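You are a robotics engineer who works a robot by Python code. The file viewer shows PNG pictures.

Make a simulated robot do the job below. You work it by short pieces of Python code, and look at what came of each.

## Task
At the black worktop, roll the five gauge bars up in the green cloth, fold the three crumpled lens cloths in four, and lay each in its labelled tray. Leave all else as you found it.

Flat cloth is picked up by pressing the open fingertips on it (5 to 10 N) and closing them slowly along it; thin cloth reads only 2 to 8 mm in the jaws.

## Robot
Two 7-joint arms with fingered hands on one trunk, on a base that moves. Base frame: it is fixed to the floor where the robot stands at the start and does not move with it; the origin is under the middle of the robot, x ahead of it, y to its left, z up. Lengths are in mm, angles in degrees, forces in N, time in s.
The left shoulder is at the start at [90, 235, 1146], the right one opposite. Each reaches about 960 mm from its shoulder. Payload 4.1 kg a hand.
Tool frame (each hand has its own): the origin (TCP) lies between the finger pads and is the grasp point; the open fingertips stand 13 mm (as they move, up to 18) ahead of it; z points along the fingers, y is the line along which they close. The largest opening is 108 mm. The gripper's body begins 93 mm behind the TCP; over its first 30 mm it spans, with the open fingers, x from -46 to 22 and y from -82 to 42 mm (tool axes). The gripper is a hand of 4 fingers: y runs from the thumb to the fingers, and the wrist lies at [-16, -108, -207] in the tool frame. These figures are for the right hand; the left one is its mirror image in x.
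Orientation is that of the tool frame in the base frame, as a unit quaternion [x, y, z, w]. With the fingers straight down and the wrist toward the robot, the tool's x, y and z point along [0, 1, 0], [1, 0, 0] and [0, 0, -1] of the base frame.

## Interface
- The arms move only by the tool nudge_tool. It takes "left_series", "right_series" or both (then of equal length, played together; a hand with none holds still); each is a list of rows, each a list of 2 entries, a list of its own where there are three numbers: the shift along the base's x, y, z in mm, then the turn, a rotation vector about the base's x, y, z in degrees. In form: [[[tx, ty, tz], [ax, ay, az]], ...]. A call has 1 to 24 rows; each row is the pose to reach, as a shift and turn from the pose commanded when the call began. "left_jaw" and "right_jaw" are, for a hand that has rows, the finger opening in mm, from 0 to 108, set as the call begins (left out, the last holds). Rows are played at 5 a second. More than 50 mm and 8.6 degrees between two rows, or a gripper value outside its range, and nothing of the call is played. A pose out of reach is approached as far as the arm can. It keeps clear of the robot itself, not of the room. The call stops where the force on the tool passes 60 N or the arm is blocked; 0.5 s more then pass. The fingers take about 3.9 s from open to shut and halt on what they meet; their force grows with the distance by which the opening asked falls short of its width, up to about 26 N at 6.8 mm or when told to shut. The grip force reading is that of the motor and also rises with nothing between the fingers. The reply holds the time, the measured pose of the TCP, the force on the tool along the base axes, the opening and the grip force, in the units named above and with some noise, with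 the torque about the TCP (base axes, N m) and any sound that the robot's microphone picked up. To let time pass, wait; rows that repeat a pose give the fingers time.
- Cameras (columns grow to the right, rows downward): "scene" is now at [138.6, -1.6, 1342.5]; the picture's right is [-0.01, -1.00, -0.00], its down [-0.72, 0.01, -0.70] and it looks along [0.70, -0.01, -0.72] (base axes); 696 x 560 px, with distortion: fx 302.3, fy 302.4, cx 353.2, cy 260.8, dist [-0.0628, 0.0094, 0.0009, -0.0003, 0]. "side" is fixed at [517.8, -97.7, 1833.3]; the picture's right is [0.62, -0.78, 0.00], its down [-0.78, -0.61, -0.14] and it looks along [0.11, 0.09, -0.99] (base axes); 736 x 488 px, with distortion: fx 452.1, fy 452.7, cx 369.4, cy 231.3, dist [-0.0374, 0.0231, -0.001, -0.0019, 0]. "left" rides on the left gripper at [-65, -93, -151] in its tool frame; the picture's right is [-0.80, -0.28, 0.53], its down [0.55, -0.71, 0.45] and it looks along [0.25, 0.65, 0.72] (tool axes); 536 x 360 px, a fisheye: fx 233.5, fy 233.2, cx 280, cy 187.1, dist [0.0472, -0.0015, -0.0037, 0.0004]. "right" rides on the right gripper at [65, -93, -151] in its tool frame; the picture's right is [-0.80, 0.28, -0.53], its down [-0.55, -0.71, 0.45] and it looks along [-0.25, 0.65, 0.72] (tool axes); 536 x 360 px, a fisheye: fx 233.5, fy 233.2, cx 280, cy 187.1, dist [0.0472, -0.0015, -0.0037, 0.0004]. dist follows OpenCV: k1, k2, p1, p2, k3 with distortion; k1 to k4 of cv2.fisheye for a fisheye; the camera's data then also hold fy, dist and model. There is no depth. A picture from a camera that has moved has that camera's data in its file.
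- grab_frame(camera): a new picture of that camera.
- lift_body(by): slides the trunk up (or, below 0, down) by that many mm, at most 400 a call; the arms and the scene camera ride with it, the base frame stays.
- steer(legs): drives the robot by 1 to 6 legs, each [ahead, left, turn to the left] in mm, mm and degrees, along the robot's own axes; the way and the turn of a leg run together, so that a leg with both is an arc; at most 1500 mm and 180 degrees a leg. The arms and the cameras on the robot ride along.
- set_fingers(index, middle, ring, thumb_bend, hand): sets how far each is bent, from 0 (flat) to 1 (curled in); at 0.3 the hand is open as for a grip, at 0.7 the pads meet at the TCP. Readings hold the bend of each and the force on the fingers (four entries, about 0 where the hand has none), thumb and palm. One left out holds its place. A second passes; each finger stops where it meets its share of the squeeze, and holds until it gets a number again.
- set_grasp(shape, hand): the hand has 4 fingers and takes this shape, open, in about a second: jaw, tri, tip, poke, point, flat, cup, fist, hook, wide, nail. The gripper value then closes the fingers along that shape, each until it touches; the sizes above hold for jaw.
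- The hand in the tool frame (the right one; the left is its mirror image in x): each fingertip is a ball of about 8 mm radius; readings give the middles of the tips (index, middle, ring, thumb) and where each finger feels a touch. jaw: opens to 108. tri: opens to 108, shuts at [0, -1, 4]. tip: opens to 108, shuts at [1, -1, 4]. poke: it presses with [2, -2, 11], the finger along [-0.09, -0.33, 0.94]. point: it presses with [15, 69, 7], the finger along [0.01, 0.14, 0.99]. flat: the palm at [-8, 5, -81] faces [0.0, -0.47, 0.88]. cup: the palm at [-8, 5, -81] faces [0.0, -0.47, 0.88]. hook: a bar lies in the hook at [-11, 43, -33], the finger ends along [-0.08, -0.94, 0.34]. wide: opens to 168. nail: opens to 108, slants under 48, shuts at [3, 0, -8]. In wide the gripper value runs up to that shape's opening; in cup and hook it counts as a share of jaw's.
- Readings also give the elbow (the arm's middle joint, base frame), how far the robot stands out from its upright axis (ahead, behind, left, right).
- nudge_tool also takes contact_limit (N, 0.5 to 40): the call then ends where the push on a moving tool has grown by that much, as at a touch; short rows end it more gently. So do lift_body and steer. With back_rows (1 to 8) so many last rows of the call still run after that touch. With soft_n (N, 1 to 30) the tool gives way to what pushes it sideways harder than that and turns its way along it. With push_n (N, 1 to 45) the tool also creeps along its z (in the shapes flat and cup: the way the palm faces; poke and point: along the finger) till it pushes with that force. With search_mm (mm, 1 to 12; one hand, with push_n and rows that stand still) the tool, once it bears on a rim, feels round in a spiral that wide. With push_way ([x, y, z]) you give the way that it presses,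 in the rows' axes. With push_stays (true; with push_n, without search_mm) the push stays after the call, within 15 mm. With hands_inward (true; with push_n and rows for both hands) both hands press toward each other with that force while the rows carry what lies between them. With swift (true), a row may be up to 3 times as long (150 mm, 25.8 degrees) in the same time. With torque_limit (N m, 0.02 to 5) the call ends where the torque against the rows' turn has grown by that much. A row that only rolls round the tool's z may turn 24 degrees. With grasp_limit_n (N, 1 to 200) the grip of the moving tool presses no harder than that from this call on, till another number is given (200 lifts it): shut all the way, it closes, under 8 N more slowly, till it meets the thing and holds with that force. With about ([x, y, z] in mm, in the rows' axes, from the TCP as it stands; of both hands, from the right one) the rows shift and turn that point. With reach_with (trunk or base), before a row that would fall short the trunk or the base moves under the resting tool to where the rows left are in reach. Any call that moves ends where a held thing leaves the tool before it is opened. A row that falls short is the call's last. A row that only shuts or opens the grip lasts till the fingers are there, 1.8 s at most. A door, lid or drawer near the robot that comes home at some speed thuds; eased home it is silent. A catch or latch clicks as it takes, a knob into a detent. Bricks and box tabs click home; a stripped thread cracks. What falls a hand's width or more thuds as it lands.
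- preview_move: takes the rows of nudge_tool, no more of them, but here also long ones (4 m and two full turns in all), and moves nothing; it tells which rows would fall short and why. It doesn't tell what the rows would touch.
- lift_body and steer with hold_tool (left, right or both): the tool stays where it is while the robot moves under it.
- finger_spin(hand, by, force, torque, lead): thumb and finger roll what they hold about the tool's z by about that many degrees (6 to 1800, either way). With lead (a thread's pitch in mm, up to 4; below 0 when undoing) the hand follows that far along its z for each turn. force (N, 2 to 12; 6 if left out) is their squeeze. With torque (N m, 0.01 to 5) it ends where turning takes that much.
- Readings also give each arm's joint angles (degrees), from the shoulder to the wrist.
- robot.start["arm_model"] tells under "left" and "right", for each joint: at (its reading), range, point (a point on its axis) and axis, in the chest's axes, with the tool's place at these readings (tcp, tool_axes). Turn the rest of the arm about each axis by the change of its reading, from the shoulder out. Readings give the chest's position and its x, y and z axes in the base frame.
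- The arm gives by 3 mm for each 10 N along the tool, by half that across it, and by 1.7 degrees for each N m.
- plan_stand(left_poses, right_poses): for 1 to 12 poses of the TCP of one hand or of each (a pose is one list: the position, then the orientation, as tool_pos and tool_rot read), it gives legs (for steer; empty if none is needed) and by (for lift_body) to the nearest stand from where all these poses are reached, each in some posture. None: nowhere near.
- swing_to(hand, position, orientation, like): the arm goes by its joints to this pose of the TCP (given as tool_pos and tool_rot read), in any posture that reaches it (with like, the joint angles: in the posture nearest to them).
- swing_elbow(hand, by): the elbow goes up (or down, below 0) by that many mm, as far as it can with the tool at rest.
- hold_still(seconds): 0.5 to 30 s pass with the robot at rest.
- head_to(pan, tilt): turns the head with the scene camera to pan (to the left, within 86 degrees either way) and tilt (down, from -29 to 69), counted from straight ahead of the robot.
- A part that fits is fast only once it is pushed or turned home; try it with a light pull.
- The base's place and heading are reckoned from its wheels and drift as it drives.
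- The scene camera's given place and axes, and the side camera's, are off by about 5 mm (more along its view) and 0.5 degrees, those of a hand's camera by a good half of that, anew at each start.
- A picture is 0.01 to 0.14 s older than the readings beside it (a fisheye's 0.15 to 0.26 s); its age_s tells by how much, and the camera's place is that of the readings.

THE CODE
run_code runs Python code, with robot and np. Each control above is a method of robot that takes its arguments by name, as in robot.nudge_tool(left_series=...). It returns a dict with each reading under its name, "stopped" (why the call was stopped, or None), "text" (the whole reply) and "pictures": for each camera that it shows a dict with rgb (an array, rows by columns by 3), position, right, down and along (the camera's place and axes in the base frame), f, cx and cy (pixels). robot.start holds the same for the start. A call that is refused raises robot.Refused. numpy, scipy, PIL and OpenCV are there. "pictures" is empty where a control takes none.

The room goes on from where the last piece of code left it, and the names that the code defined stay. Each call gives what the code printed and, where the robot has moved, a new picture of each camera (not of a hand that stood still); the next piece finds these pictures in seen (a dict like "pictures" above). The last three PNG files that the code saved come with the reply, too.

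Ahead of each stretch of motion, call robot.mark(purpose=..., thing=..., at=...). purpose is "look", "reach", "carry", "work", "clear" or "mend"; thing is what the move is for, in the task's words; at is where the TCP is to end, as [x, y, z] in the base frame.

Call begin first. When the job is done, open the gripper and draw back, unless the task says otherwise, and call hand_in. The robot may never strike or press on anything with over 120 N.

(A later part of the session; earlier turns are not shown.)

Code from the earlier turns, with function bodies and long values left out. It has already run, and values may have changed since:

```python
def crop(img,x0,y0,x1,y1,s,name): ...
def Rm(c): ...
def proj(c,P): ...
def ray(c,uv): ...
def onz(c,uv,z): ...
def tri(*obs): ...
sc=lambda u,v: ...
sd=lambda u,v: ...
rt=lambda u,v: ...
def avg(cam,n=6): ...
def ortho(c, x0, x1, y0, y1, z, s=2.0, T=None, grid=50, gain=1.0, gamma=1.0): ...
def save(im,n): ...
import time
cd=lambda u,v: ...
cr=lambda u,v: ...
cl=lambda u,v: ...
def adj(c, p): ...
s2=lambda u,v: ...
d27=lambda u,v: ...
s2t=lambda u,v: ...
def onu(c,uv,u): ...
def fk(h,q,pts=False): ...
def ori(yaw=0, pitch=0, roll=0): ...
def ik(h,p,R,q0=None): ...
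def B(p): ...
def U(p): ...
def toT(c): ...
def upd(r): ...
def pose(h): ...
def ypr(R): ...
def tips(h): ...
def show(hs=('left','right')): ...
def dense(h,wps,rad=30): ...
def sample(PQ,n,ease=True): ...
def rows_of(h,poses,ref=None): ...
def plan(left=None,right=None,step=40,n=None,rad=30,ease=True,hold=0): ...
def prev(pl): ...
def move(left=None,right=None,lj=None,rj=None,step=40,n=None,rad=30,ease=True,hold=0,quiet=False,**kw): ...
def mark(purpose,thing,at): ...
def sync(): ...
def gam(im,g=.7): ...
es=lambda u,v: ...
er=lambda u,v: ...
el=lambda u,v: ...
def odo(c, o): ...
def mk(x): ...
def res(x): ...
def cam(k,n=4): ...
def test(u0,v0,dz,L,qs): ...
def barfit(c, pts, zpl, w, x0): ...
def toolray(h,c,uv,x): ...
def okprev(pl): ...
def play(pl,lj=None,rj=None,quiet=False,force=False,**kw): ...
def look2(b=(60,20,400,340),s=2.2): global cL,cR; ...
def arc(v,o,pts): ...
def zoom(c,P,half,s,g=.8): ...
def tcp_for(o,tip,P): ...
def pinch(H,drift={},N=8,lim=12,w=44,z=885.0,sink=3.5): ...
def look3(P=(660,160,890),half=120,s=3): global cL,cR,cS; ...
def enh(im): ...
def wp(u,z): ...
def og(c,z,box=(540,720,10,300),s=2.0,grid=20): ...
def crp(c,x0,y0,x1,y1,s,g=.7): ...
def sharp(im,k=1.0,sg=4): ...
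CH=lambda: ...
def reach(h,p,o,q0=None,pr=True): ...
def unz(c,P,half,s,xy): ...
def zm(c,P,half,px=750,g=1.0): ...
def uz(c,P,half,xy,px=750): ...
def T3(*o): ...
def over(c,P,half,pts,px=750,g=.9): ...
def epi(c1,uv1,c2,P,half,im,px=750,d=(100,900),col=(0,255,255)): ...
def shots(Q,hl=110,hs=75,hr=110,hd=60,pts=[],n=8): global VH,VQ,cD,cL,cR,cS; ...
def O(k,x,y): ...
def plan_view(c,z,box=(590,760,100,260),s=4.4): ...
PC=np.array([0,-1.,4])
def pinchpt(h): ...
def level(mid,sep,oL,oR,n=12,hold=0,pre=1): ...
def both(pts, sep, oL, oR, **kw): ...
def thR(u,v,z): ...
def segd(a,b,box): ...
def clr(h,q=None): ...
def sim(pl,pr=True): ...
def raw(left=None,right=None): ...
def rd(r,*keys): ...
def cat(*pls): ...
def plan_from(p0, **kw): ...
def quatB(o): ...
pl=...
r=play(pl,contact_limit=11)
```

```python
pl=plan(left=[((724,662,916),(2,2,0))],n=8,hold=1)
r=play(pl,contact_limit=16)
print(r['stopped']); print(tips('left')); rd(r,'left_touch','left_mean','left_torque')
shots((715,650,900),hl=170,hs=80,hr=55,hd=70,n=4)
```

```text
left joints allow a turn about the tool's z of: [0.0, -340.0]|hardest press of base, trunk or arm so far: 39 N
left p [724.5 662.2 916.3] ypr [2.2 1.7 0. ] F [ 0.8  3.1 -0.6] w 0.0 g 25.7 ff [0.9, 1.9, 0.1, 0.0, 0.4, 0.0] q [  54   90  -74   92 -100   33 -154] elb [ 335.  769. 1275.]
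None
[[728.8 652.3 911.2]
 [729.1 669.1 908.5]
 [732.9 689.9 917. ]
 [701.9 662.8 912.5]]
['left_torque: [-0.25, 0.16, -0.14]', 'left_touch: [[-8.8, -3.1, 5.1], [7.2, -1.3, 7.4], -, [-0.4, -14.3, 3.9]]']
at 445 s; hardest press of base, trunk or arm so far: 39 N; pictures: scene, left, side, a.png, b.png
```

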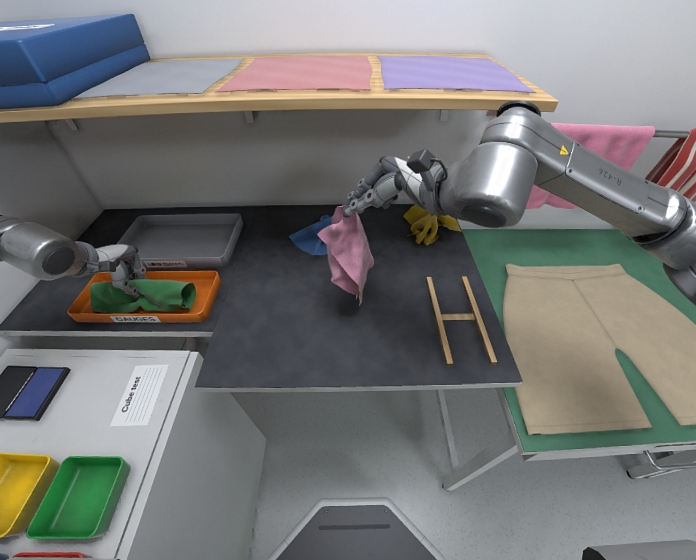

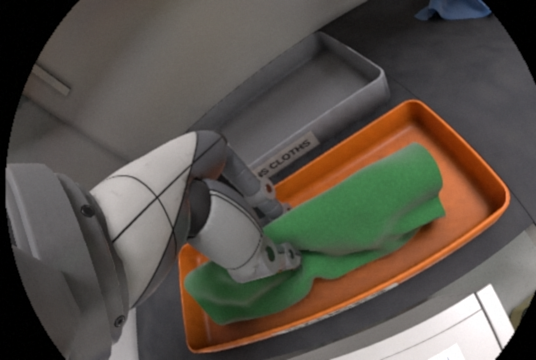

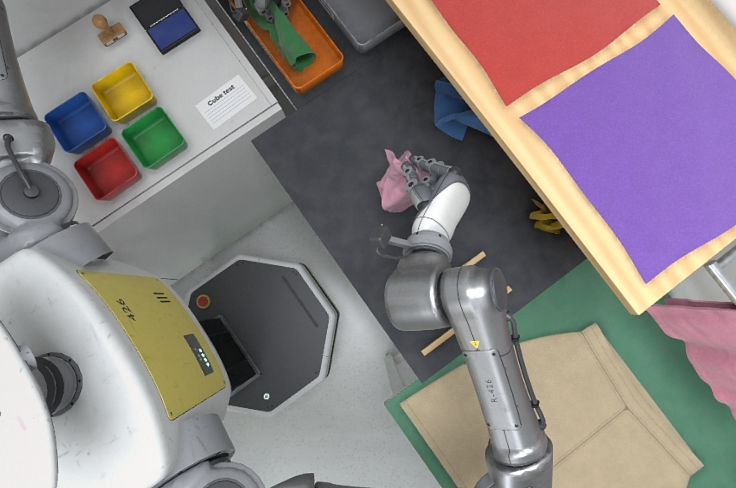

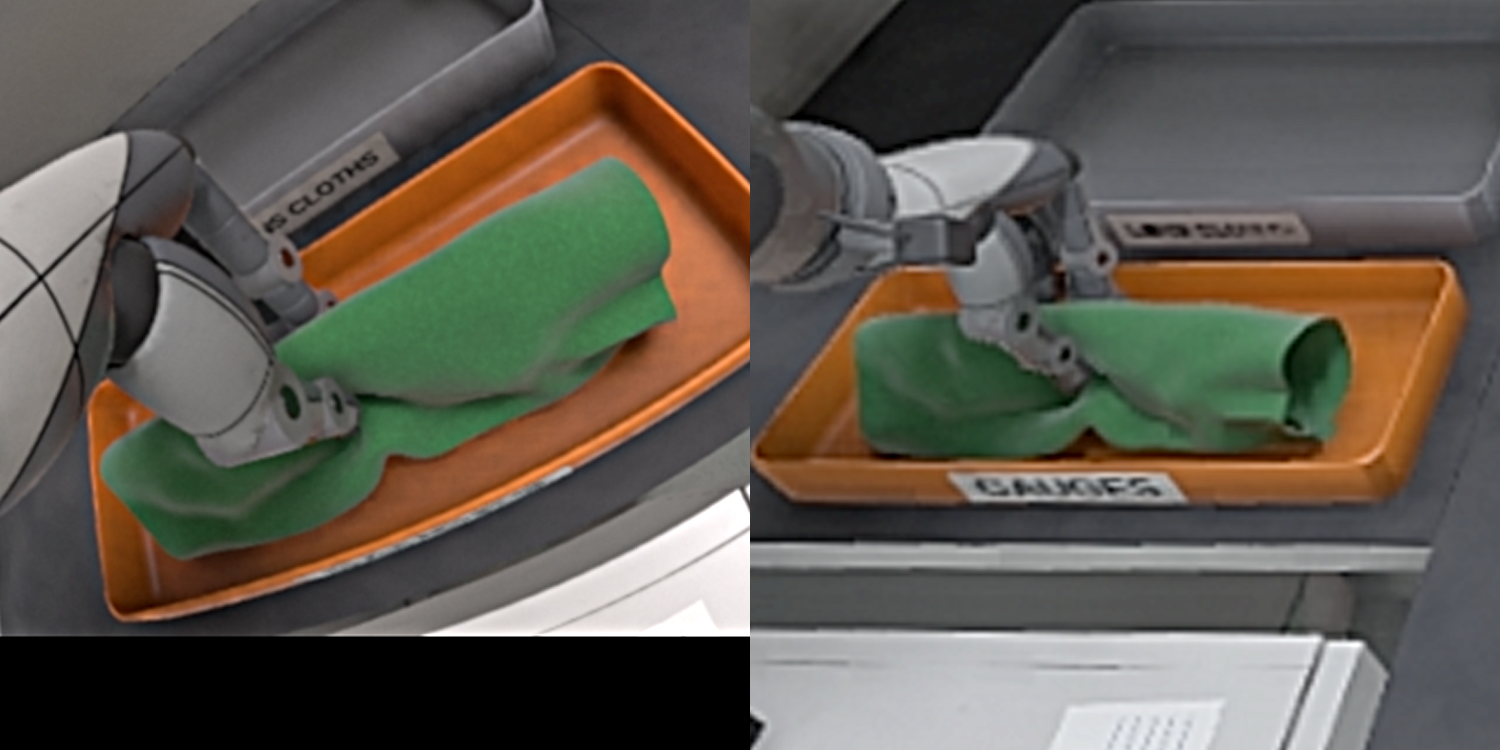

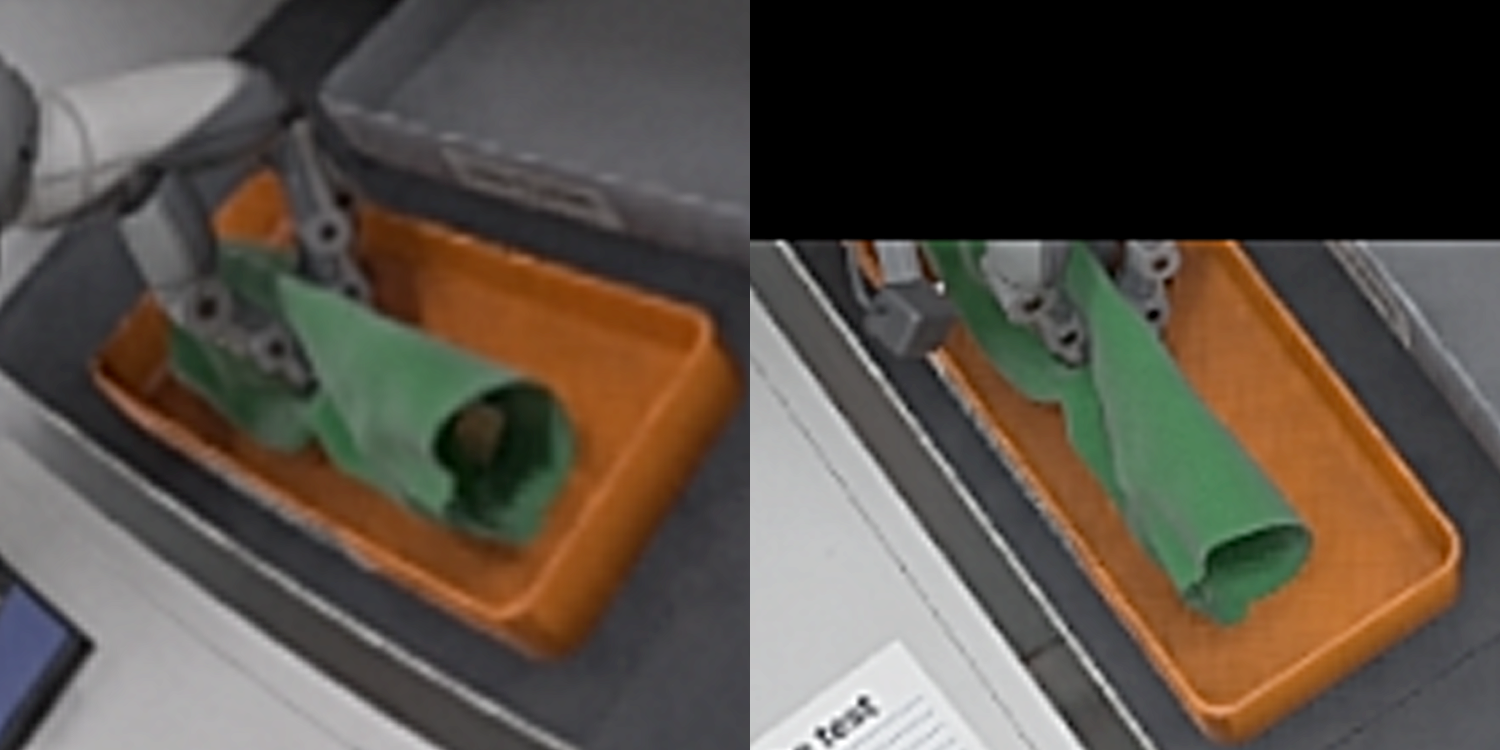

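```python
mark('clear','green cloth roll with the gauge bars',(720,660,990))
pl=plan(left=[((717,662,911),(2,3,0))],n=11,ease=False)
r=play(pl,lj=60,quiet=True)
show(('left',))
pl=plan(left=[((719,662,945),(2,2,0)),((715,630,1010),(0,-4,-10))],n=10)
r=play(pl,lj=66)
time.sleep(1)
shots((715,650,890),hl=150,hs=80,hr=55,hd=70,n=8)
```

```text
left p [717.5 662.4 910.8] ypr [ 2.2  2.9 -0. ] F [0.4 2.3 2.4] w 59.9 g 0.0 ff [0.0, 0.0, 0.0, 0.0, 0.0, 0.0] q [  53   90  -74   92  -99   33 -154] elb [ 334.  770. 1274.]
left joints allow a turn about the tool's z of: [0.0, 0.0]|hardest press of base, trunk or arm so far: 39 N
left p [ 715.5  630.1 1009.3] ypr [ -0.2  -4.1 -10.2] F [-2.1  2.1  0.2] w 64.5 g 0.1 ff [0.0, 0.0, 0.0, 0.1, 0.0, 0.0] q [  51   98  -68   98  -79   28 -167] elb [ 289.  776. 1311.]
at 451 s; hardest press of base, trunk or arm so far: 39 N; pictures: scene, left, side, a.png, b.png
```

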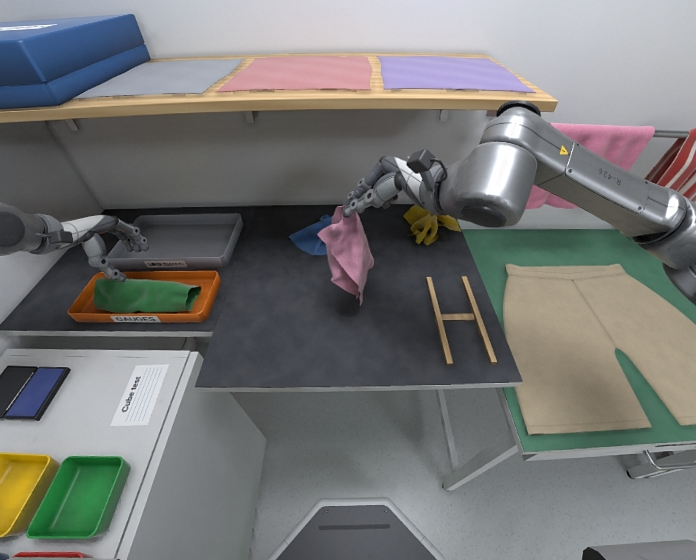

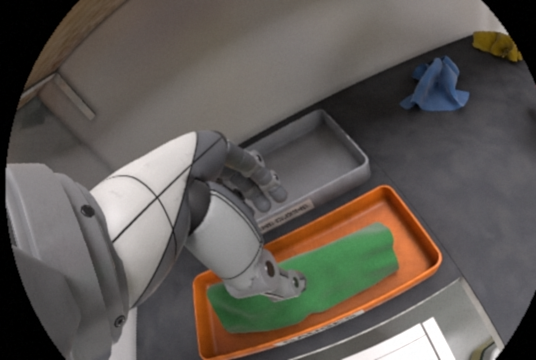

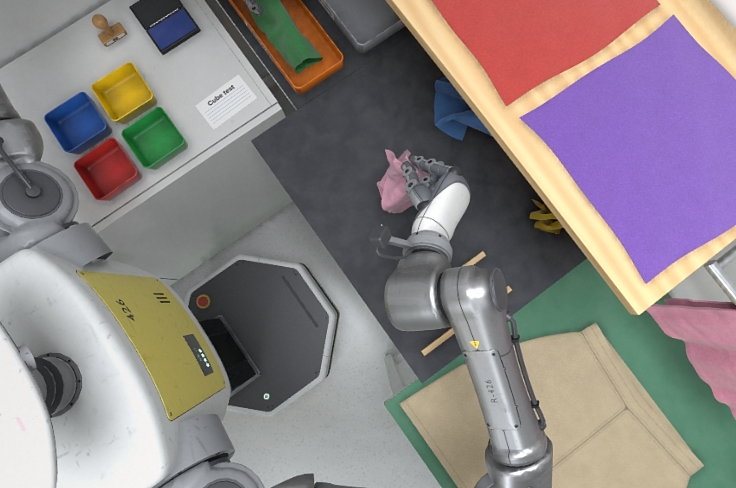

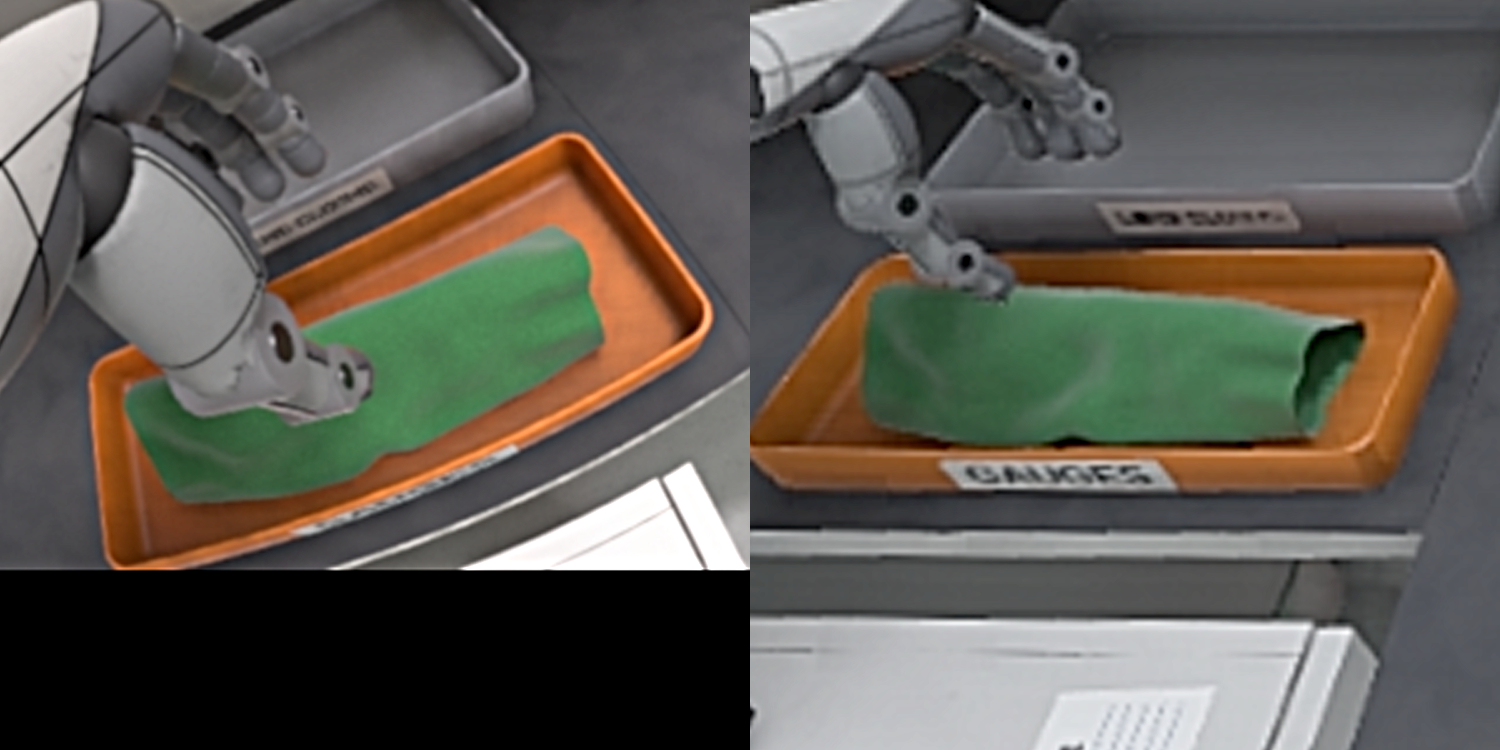

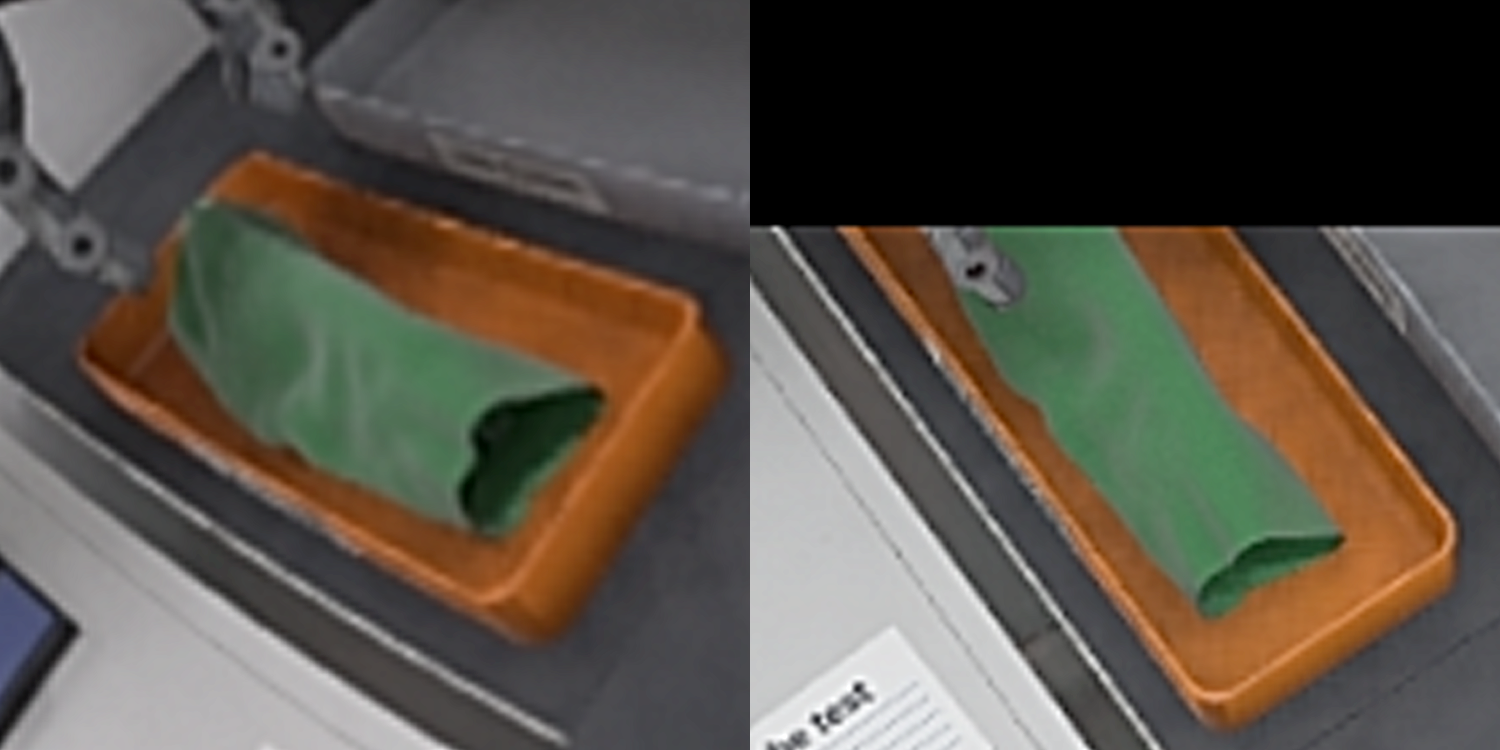

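```python
print('left top',T3(O('L',128,388),O('S',880,285),O('R',205,200)))
print('left near bottom',T3(O('L',180,500),O('S',868,420),O('R',170,325)))
print('right far',T3(O('S',1364,325),O('R',603,393),O('D',1343,540)))
print('right top',T3(O('L',590,268),O('S',1308,338),O('R',480,412),O('D',1240,542)))
print('right near',T3(O('L',603,345),O('S',1297,425),O('R',465,515),O('D',1200,605)))
shots((700,215,1070),hl=45,hs=50,hr=70,hd=45,n=10)
```

```text
[737.4 764.9 936.3] [2.  1.5 0.8]
left top [737.4 764.9 936.3]
[684.7 765.4 902.7] [0.4 5.8 6. ]
left near bottom [684.7 765.4 902.7]
[745.3 534.9 890.8] [0.5 1.8 1.6]
right far [745.3 534.9 890.8]
[704.5 538.1 927. ] [4.3 3.2 1.8 0.9]
right top [704.5 538.1 927. ]
[678.7 545.  896.8] [3.4 1.3 3.3 3.7]
right near [678.7 545.  896.8]
at 451 s; hardest press of base, trunk or arm so far: 39 N; pictures: a.png, b.png
```

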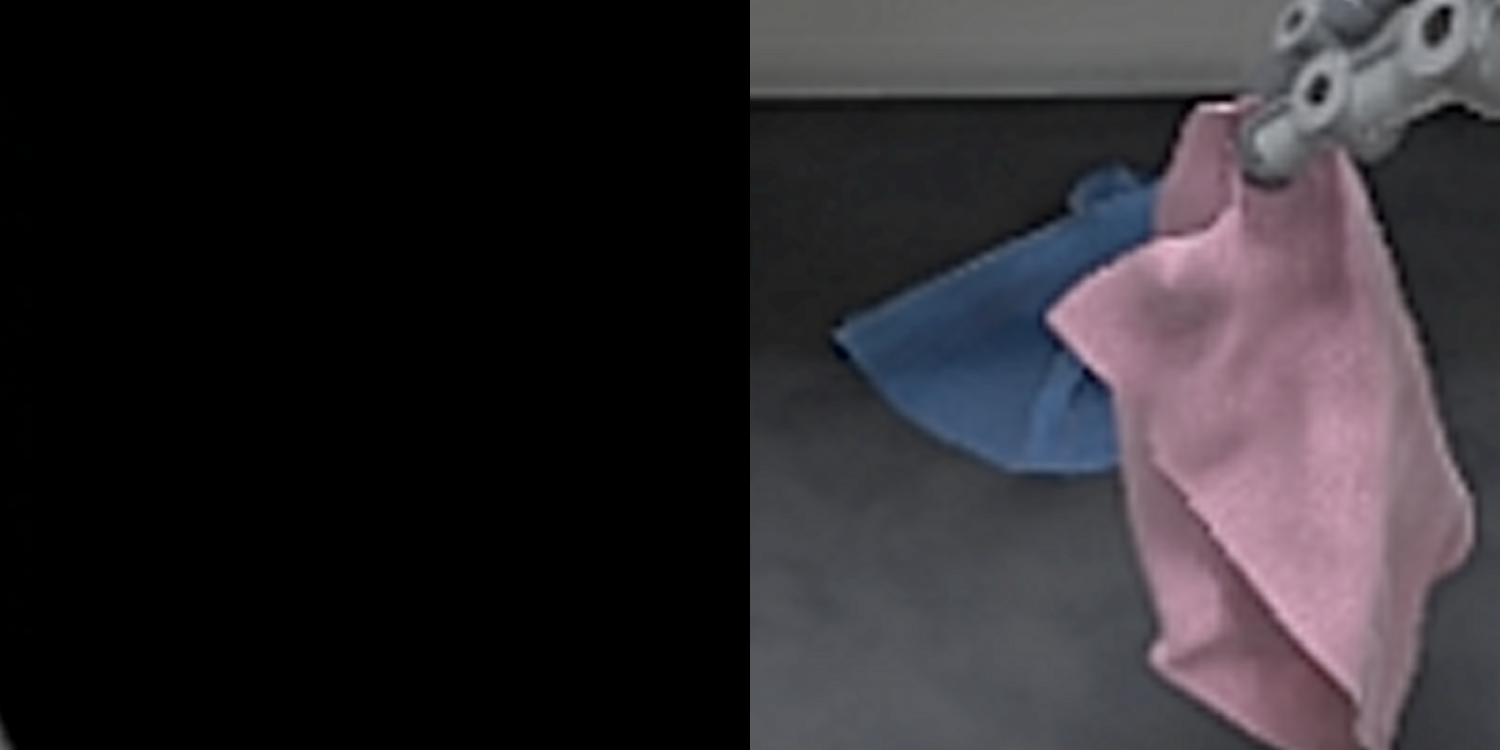

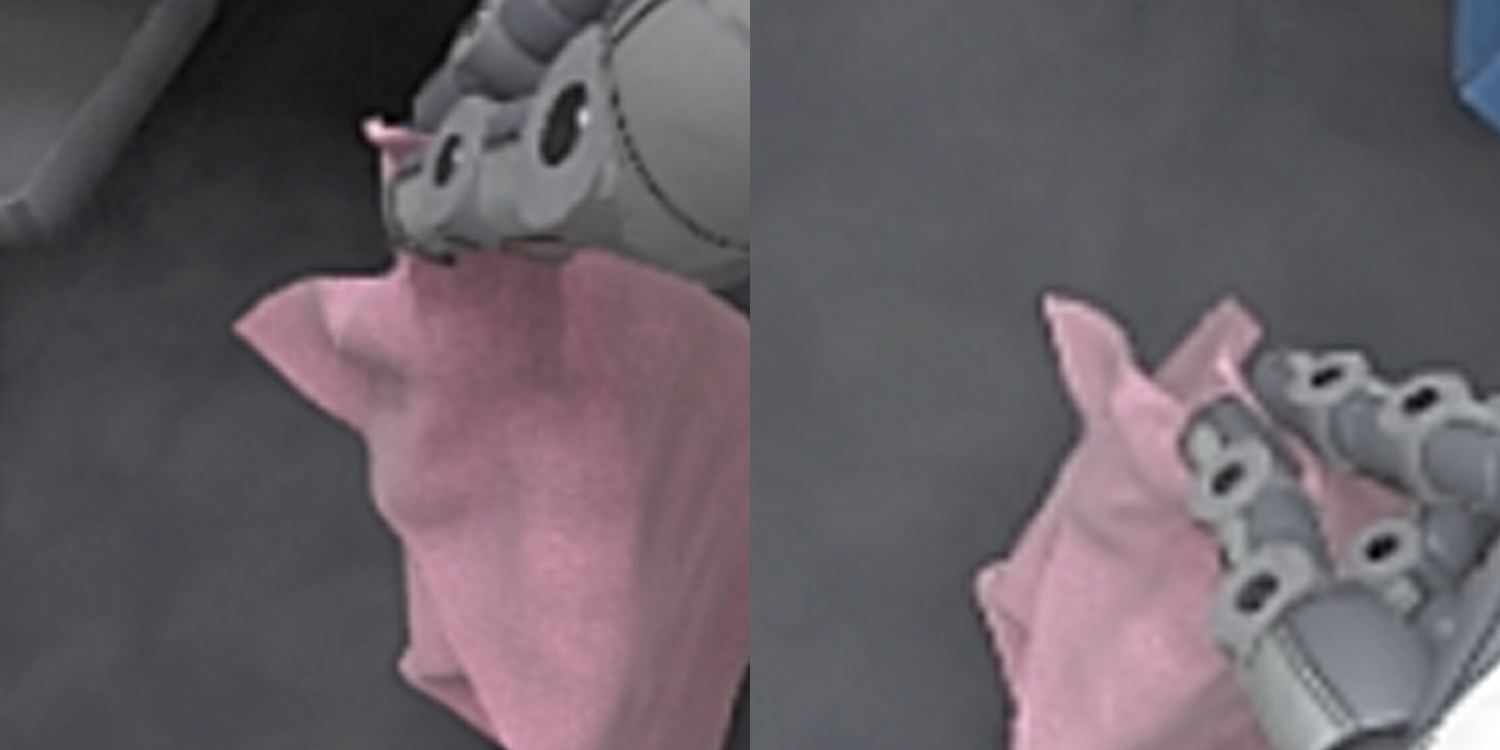

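```python
A_=T3(O('S',1045,318),O('R',234,326),O('D',1045,297))
E1=T3(O('S',1160,238),O('R',315,280),O('D',1120,315))
E2=T3(O('S',1112,385),O('R',360,428),O('D',1085,425))
print(A_,E1,E2)
n_=np.cross(E1-A_,E2-A_); n_/=np.linalg.norm(n_); print('normal',n_)
bis=(E1-A_)/np.linalg.norm(E1-A_)+(E2-A_)/np.linalg.norm(E2-A_); bis/=np.linalg.norm(bis); print('bis',bis)
for o_ in [(0,-8,-80),(-10,-8,-80),(0,0,-80),(0,-8,-60)]:
    print(o_, np.round(ori(*o_)[:,1],2).tolist(), np.round(ori(*o_)[:,2],2).tolist())
np.set_printoptions(precision=2,suppress=True)
print(n_,bis)
```

```text
[ 689.3  231.8 1098.1] [0.3 0.8 0.8]
[ 692.8  208.9 1118.8] [5.4 2.5 6.1]
[ 686.1  212.6 1076. ] [5.1 2.5 2.7]
[ 689.3  231.8 1098.1] [ 692.8  208.9 1118.8] [ 686.1  212.6 1076. ]
normal [ 1.   0.  -0.2]
bis [ 0.  -1.  -0.1]
(0, -8, -80) [0.99, 0.0, 0.14] [0.02, -0.98, -0.17]
(-10, -8, -80) [0.98, -0.17, 0.14] [-0.15, -0.97, -0.17]
(0, 0, -80) [1.0, 0.0, 0.0] [0.0, -0.98, -0.17]
(0, -8, -60) [0.99, 0.0, 0.14] [0.07, -0.87, -0.5]
[ 0.99  0.01 -0.15] [ 0.   -1.   -0.06]
at 451 s; hardest press of base, trunk or arm so far: 39 N; pictures: none, as the robot has not moved
```

```python
oL=(0,-2,-78)
P_=np.array([689.5,219,1097.5])
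tg=P_-ori(*oL)@PC
pre=tg-ori(*oL)[:,2]*32
pl=plan(left=[((700,480,1080),(0,-3,-45)),(pre,oL)],n=20,rad=60)
sim(pl); print(okprev(pl), tg, pre)
mark('reach','pink lens cloth',tg)
r=robot.set_grasp(shape='tip',hand='left'); upd(r)
r=play(pl,lj=30,grasp_limit_n=12)
print(tips('left'))
shots(tuple(P_),hl=60,hs=45,hr=60,hd=45,n=8)
```

```text
left min shelf clearance of arm axis 180 ik err 0 end q [  39   68  -56  115  -61   -1 -148] elbow [ 392.  733. 1143.] lowest elbow 1143
True [ 690.47  222.91 1098.37] [ 690.24  254.21 1105.02]
left joints allow a turn about the tool's z of: [20.0, -360.0]|hardest press of base, trunk or arm so far: 39 N
left p [ 690.63  254.56 1104.2 ] ypr [  0.03  -1.59 -78.18] F [-3.19  3.87 -0.4 ] w 28.0 g 0.2 ff [0.1, 0.0, 0.0, 0.0, 0.1, 0.0] q [  40   69  -54  115  -70    0 -138] elb [ 390.  733. 1146.]
[[ 712.67  250.99 1103.35]
 [ 687.18  307.03 1104.77]
 [ 682.99  317.18 1089.81]
 [ 667.69  250.93 1101.78]]
at 458 s; hardest press of base, trunk or arm so far: 39 N; pictures: scene, left, side, a.png, b.png
```

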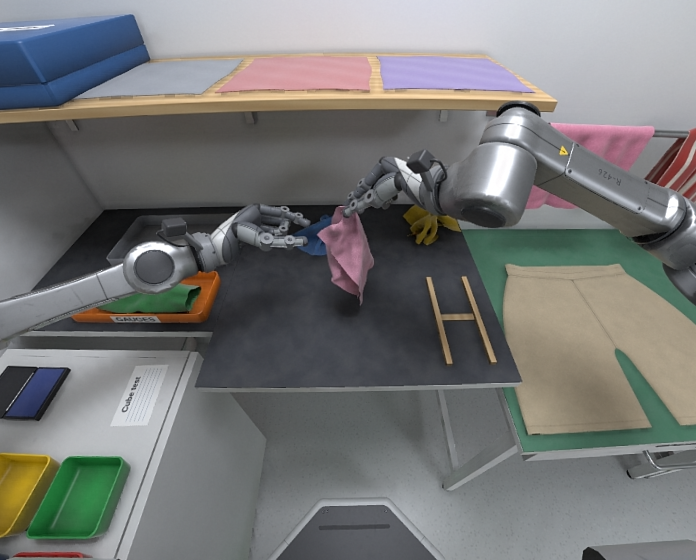

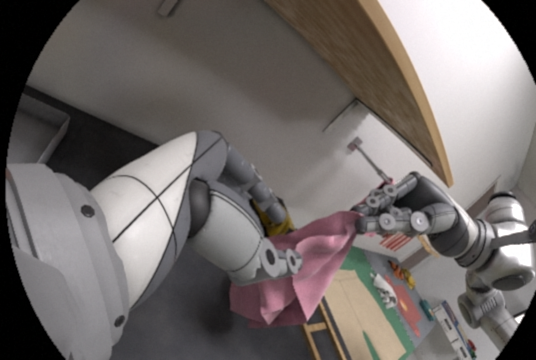

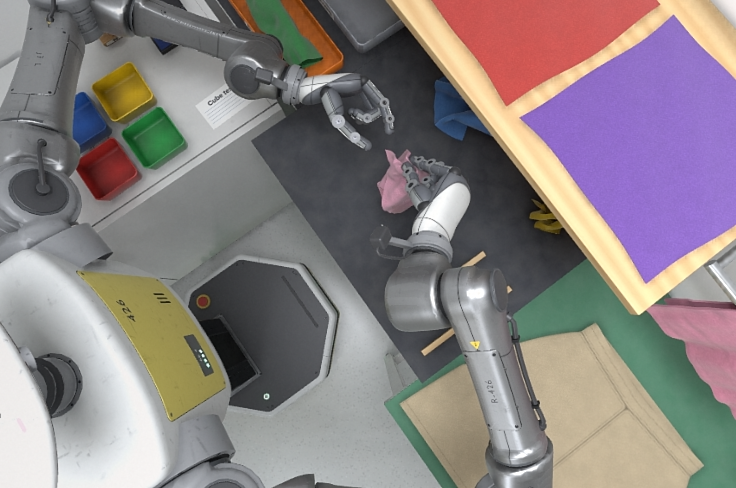

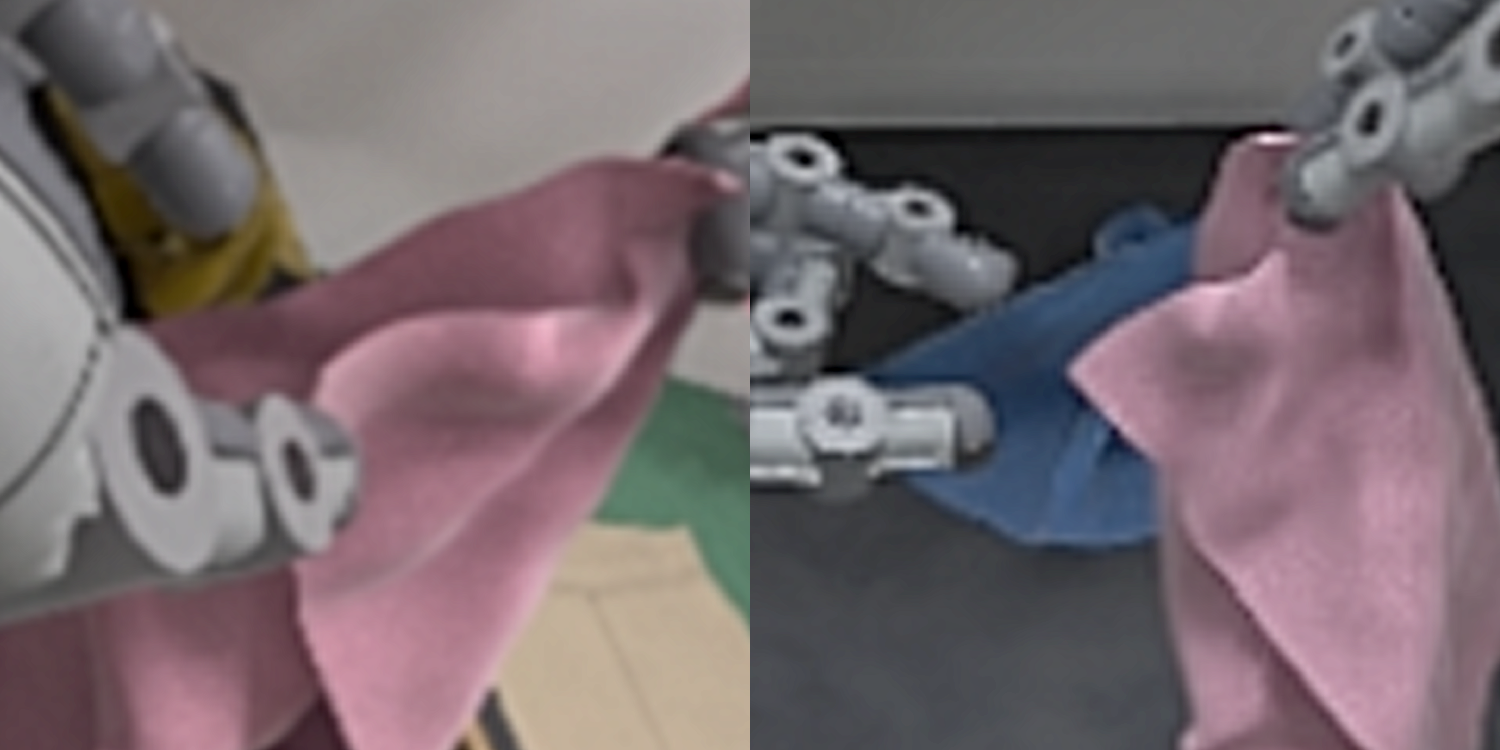

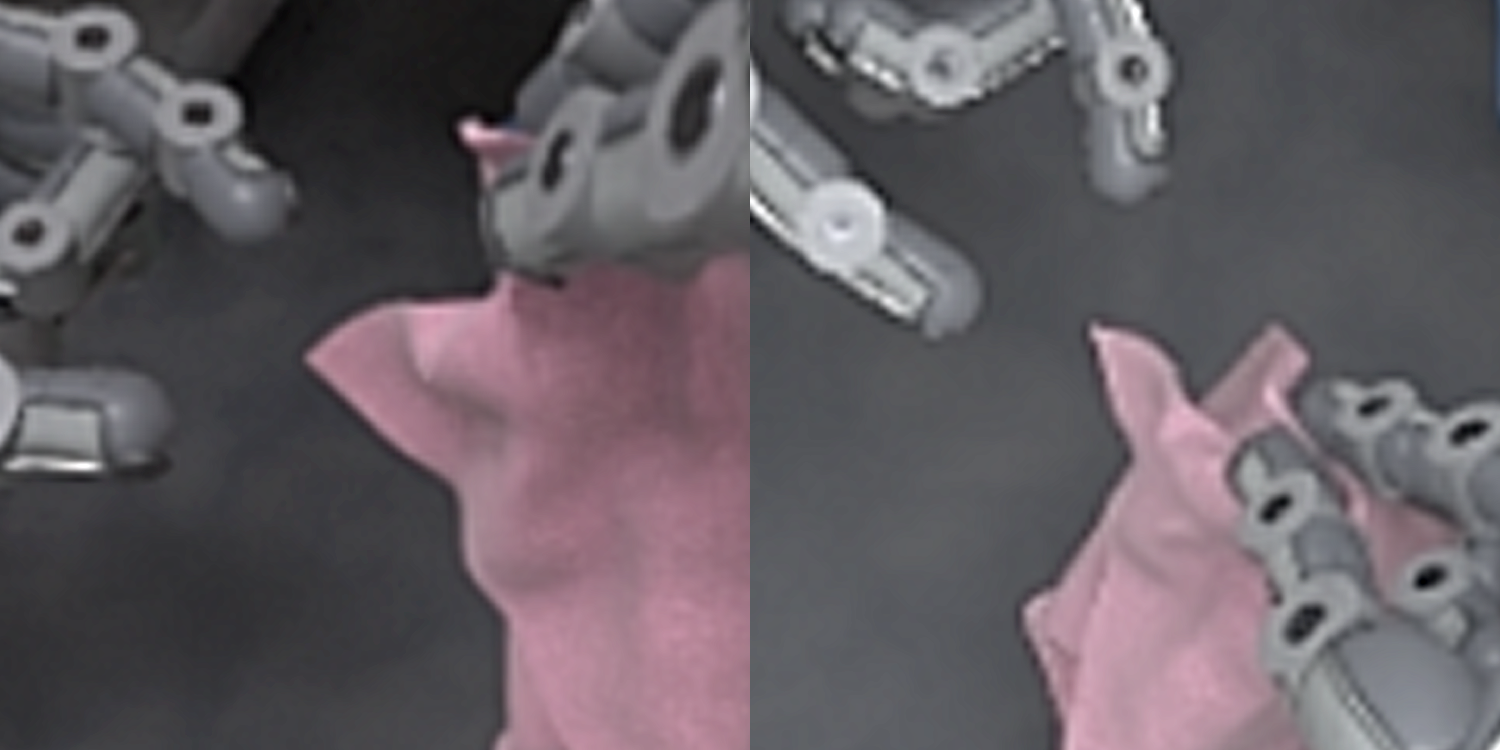

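```python
i_=T3(O('S',975,270),O('R',242,205),O('D',1125,168)); t_=T3(O('S',960,415),O('R',135,410),O('D',945,290))
A_=T3(O('S',1068,373),O('R',303,357),O('D',1092,325))
off_=(i_+t_)/2-(tips('left')[0]+tips('left')[3])/2; print('offset',off_)
P_=A_+np.array([0.5,-14,-0.5])-np.clip(off_,-4,4)
tg=P_-ori(*oL)@PC; print(tg)
r=move(left=[(tg,oL)],n=4,quiet=True)
r=play(raw(left=[(tg,oL)]*6),lj=0,grasp_limit_n=12)
print(tips('left'))
shots(tuple(P_),hl=60,hs=45,hr=60,hd=45,n=4)
```

```text
[ 711.3  251.7 1109.1] [0.1 1.1 1.1]
[ 668.6  251.7 1105.2] [0.6 0.1 0.7]
[ 689.3  231.3 1098.9] [0.5 0.8 0.7]
offset [-0.2   0.74  4.6 ]
[ 690.97  220.49 1095.29]
left joints allow a turn about the tool's z of: [0.0, -360.0]|hardest press of base, trunk or arm so far: 39 N
left p [ 691.21  220.7  1093.6 ] ypr [  0.02  -1.69 -78.05] F [-2.03  5.97  0.  ] w 0.0 g 12.0 ff [0.0, 0.1, 0.1, 0.1, 0.1, 0.1] q [  52   68  -72  116  -64  -11 -142] elb [ 429.  718. 1179.]
[[ 696.07  215.24 1094.94]
 [ 686.19  281.73 1096.76]
 [ 685.24  292.46 1081.31]
 [ 686.12  214.93 1093.15]]
at 463 s; hardest press of base, trunk or arm so far: 39 N; pictures: scene, left, side, a.png, b.png
```

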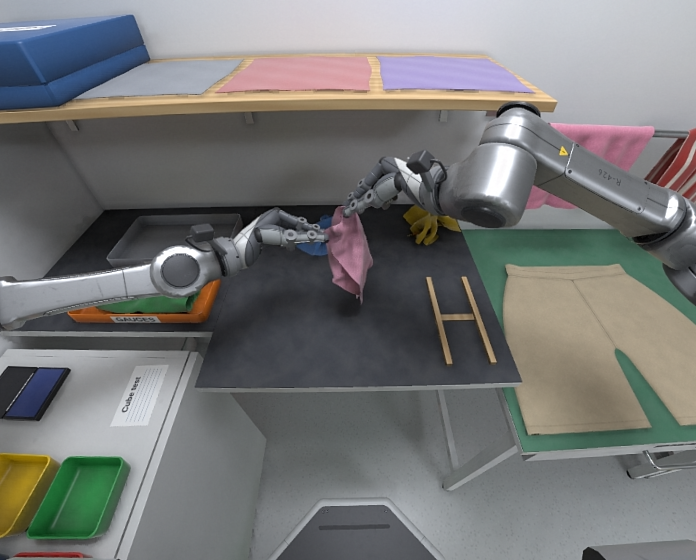

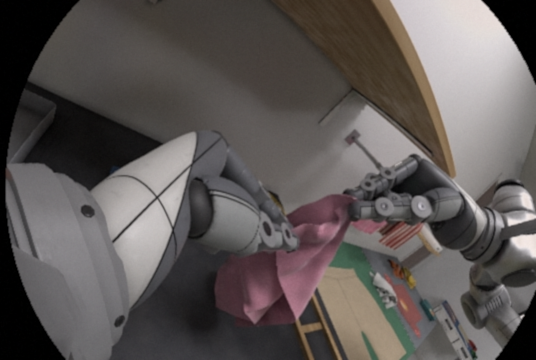

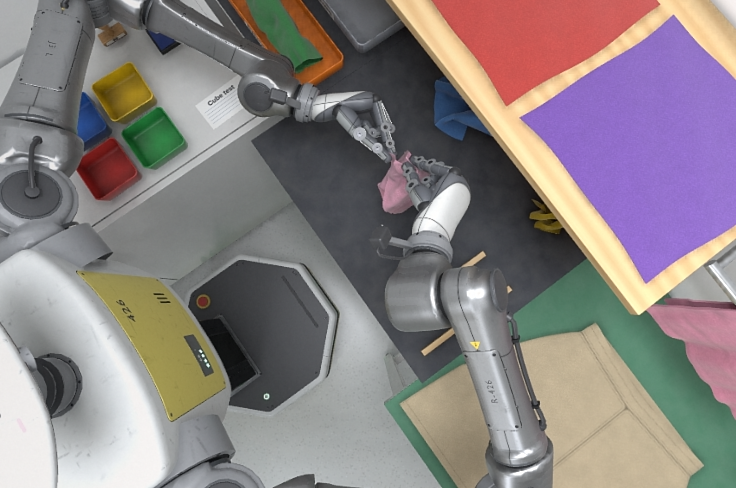

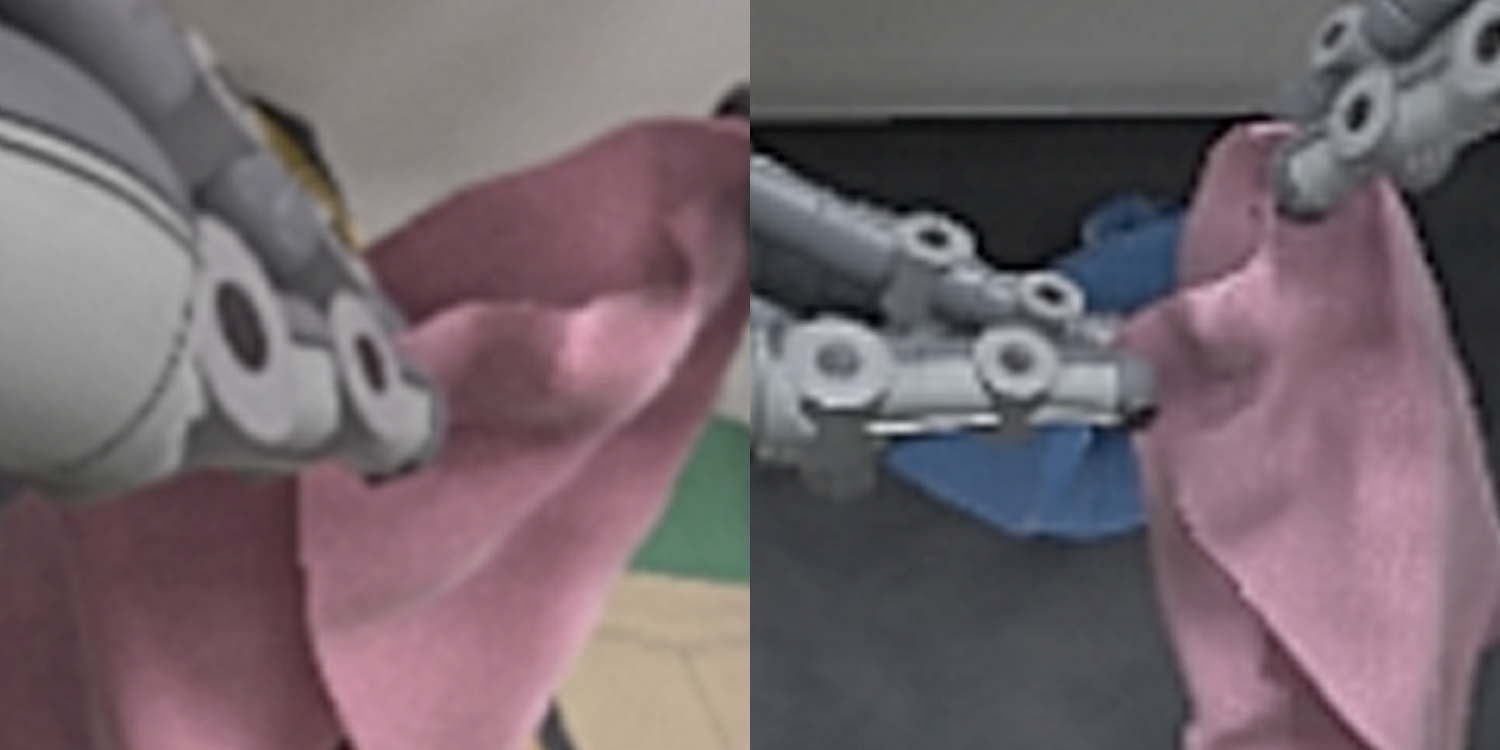

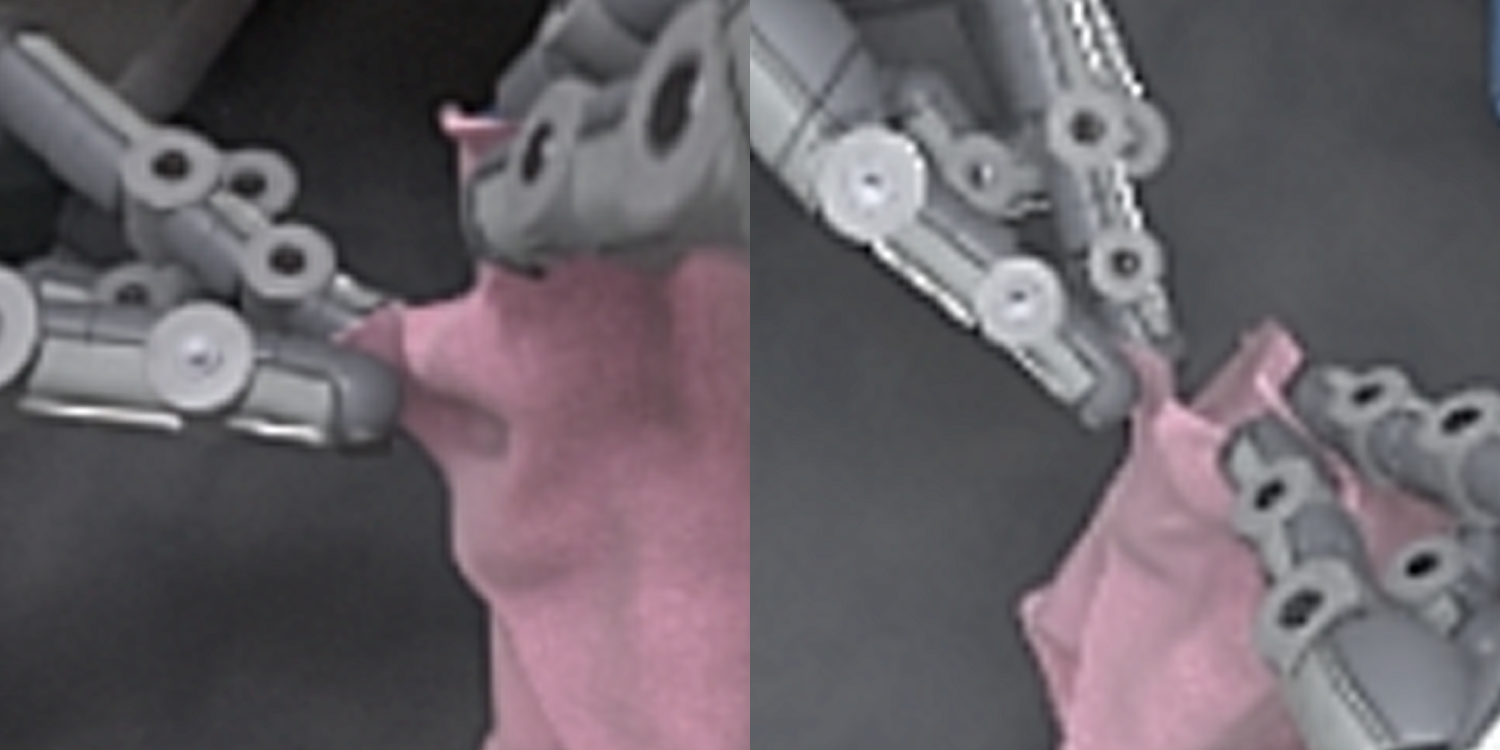

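```python
mark('work','pink lens cloth',(688,215,1208))
pl=plan(left=[((690,252,1135),(0,-4,-68)),((688,240,1185),(0,-6,-52)),((688,215,1210),(0,-8,-40))],n=10,rad=30)
sim(pl)
r=play(pl)
print(tips('left'))
shots((690,195,1150),hl=130,hs=80,hr=110,hd=70,n=4)
```

```text
left min shelf clearance of arm axis 108 ik err 8 end q [ 136   65 -144  129  -15  -19 -169] elbow [ 420.  606. 1522.] lowest elbow 1191
left joints allow a turn about the tool's z of: [30.0, 0.0]|hardest press of base, trunk or arm so far: 39 N
left p [ 689.13  214.9  1208.4 ] ypr [  0.09  -7.91 -39.93] F [-1.76  0.33 -2.6 ] w 0.0 g 12.1 ff [0.1, 0.0, 0.0, 0.0, 0.0, 0.0] q [ 140   63 -147  130  -13  -20 -169] elb [ 411.  593. 1538.]
[[ 694.33  209.87 1206.66]
 [ 681.7   262.51 1251.13]
 [ 680.64  282.15 1244.  ]
 [ 684.61  210.54 1203.94]]
at 466 s; hardest press of base, trunk or arm so far: 39 N; pictures: scene, left, side, a.png, b.png
```

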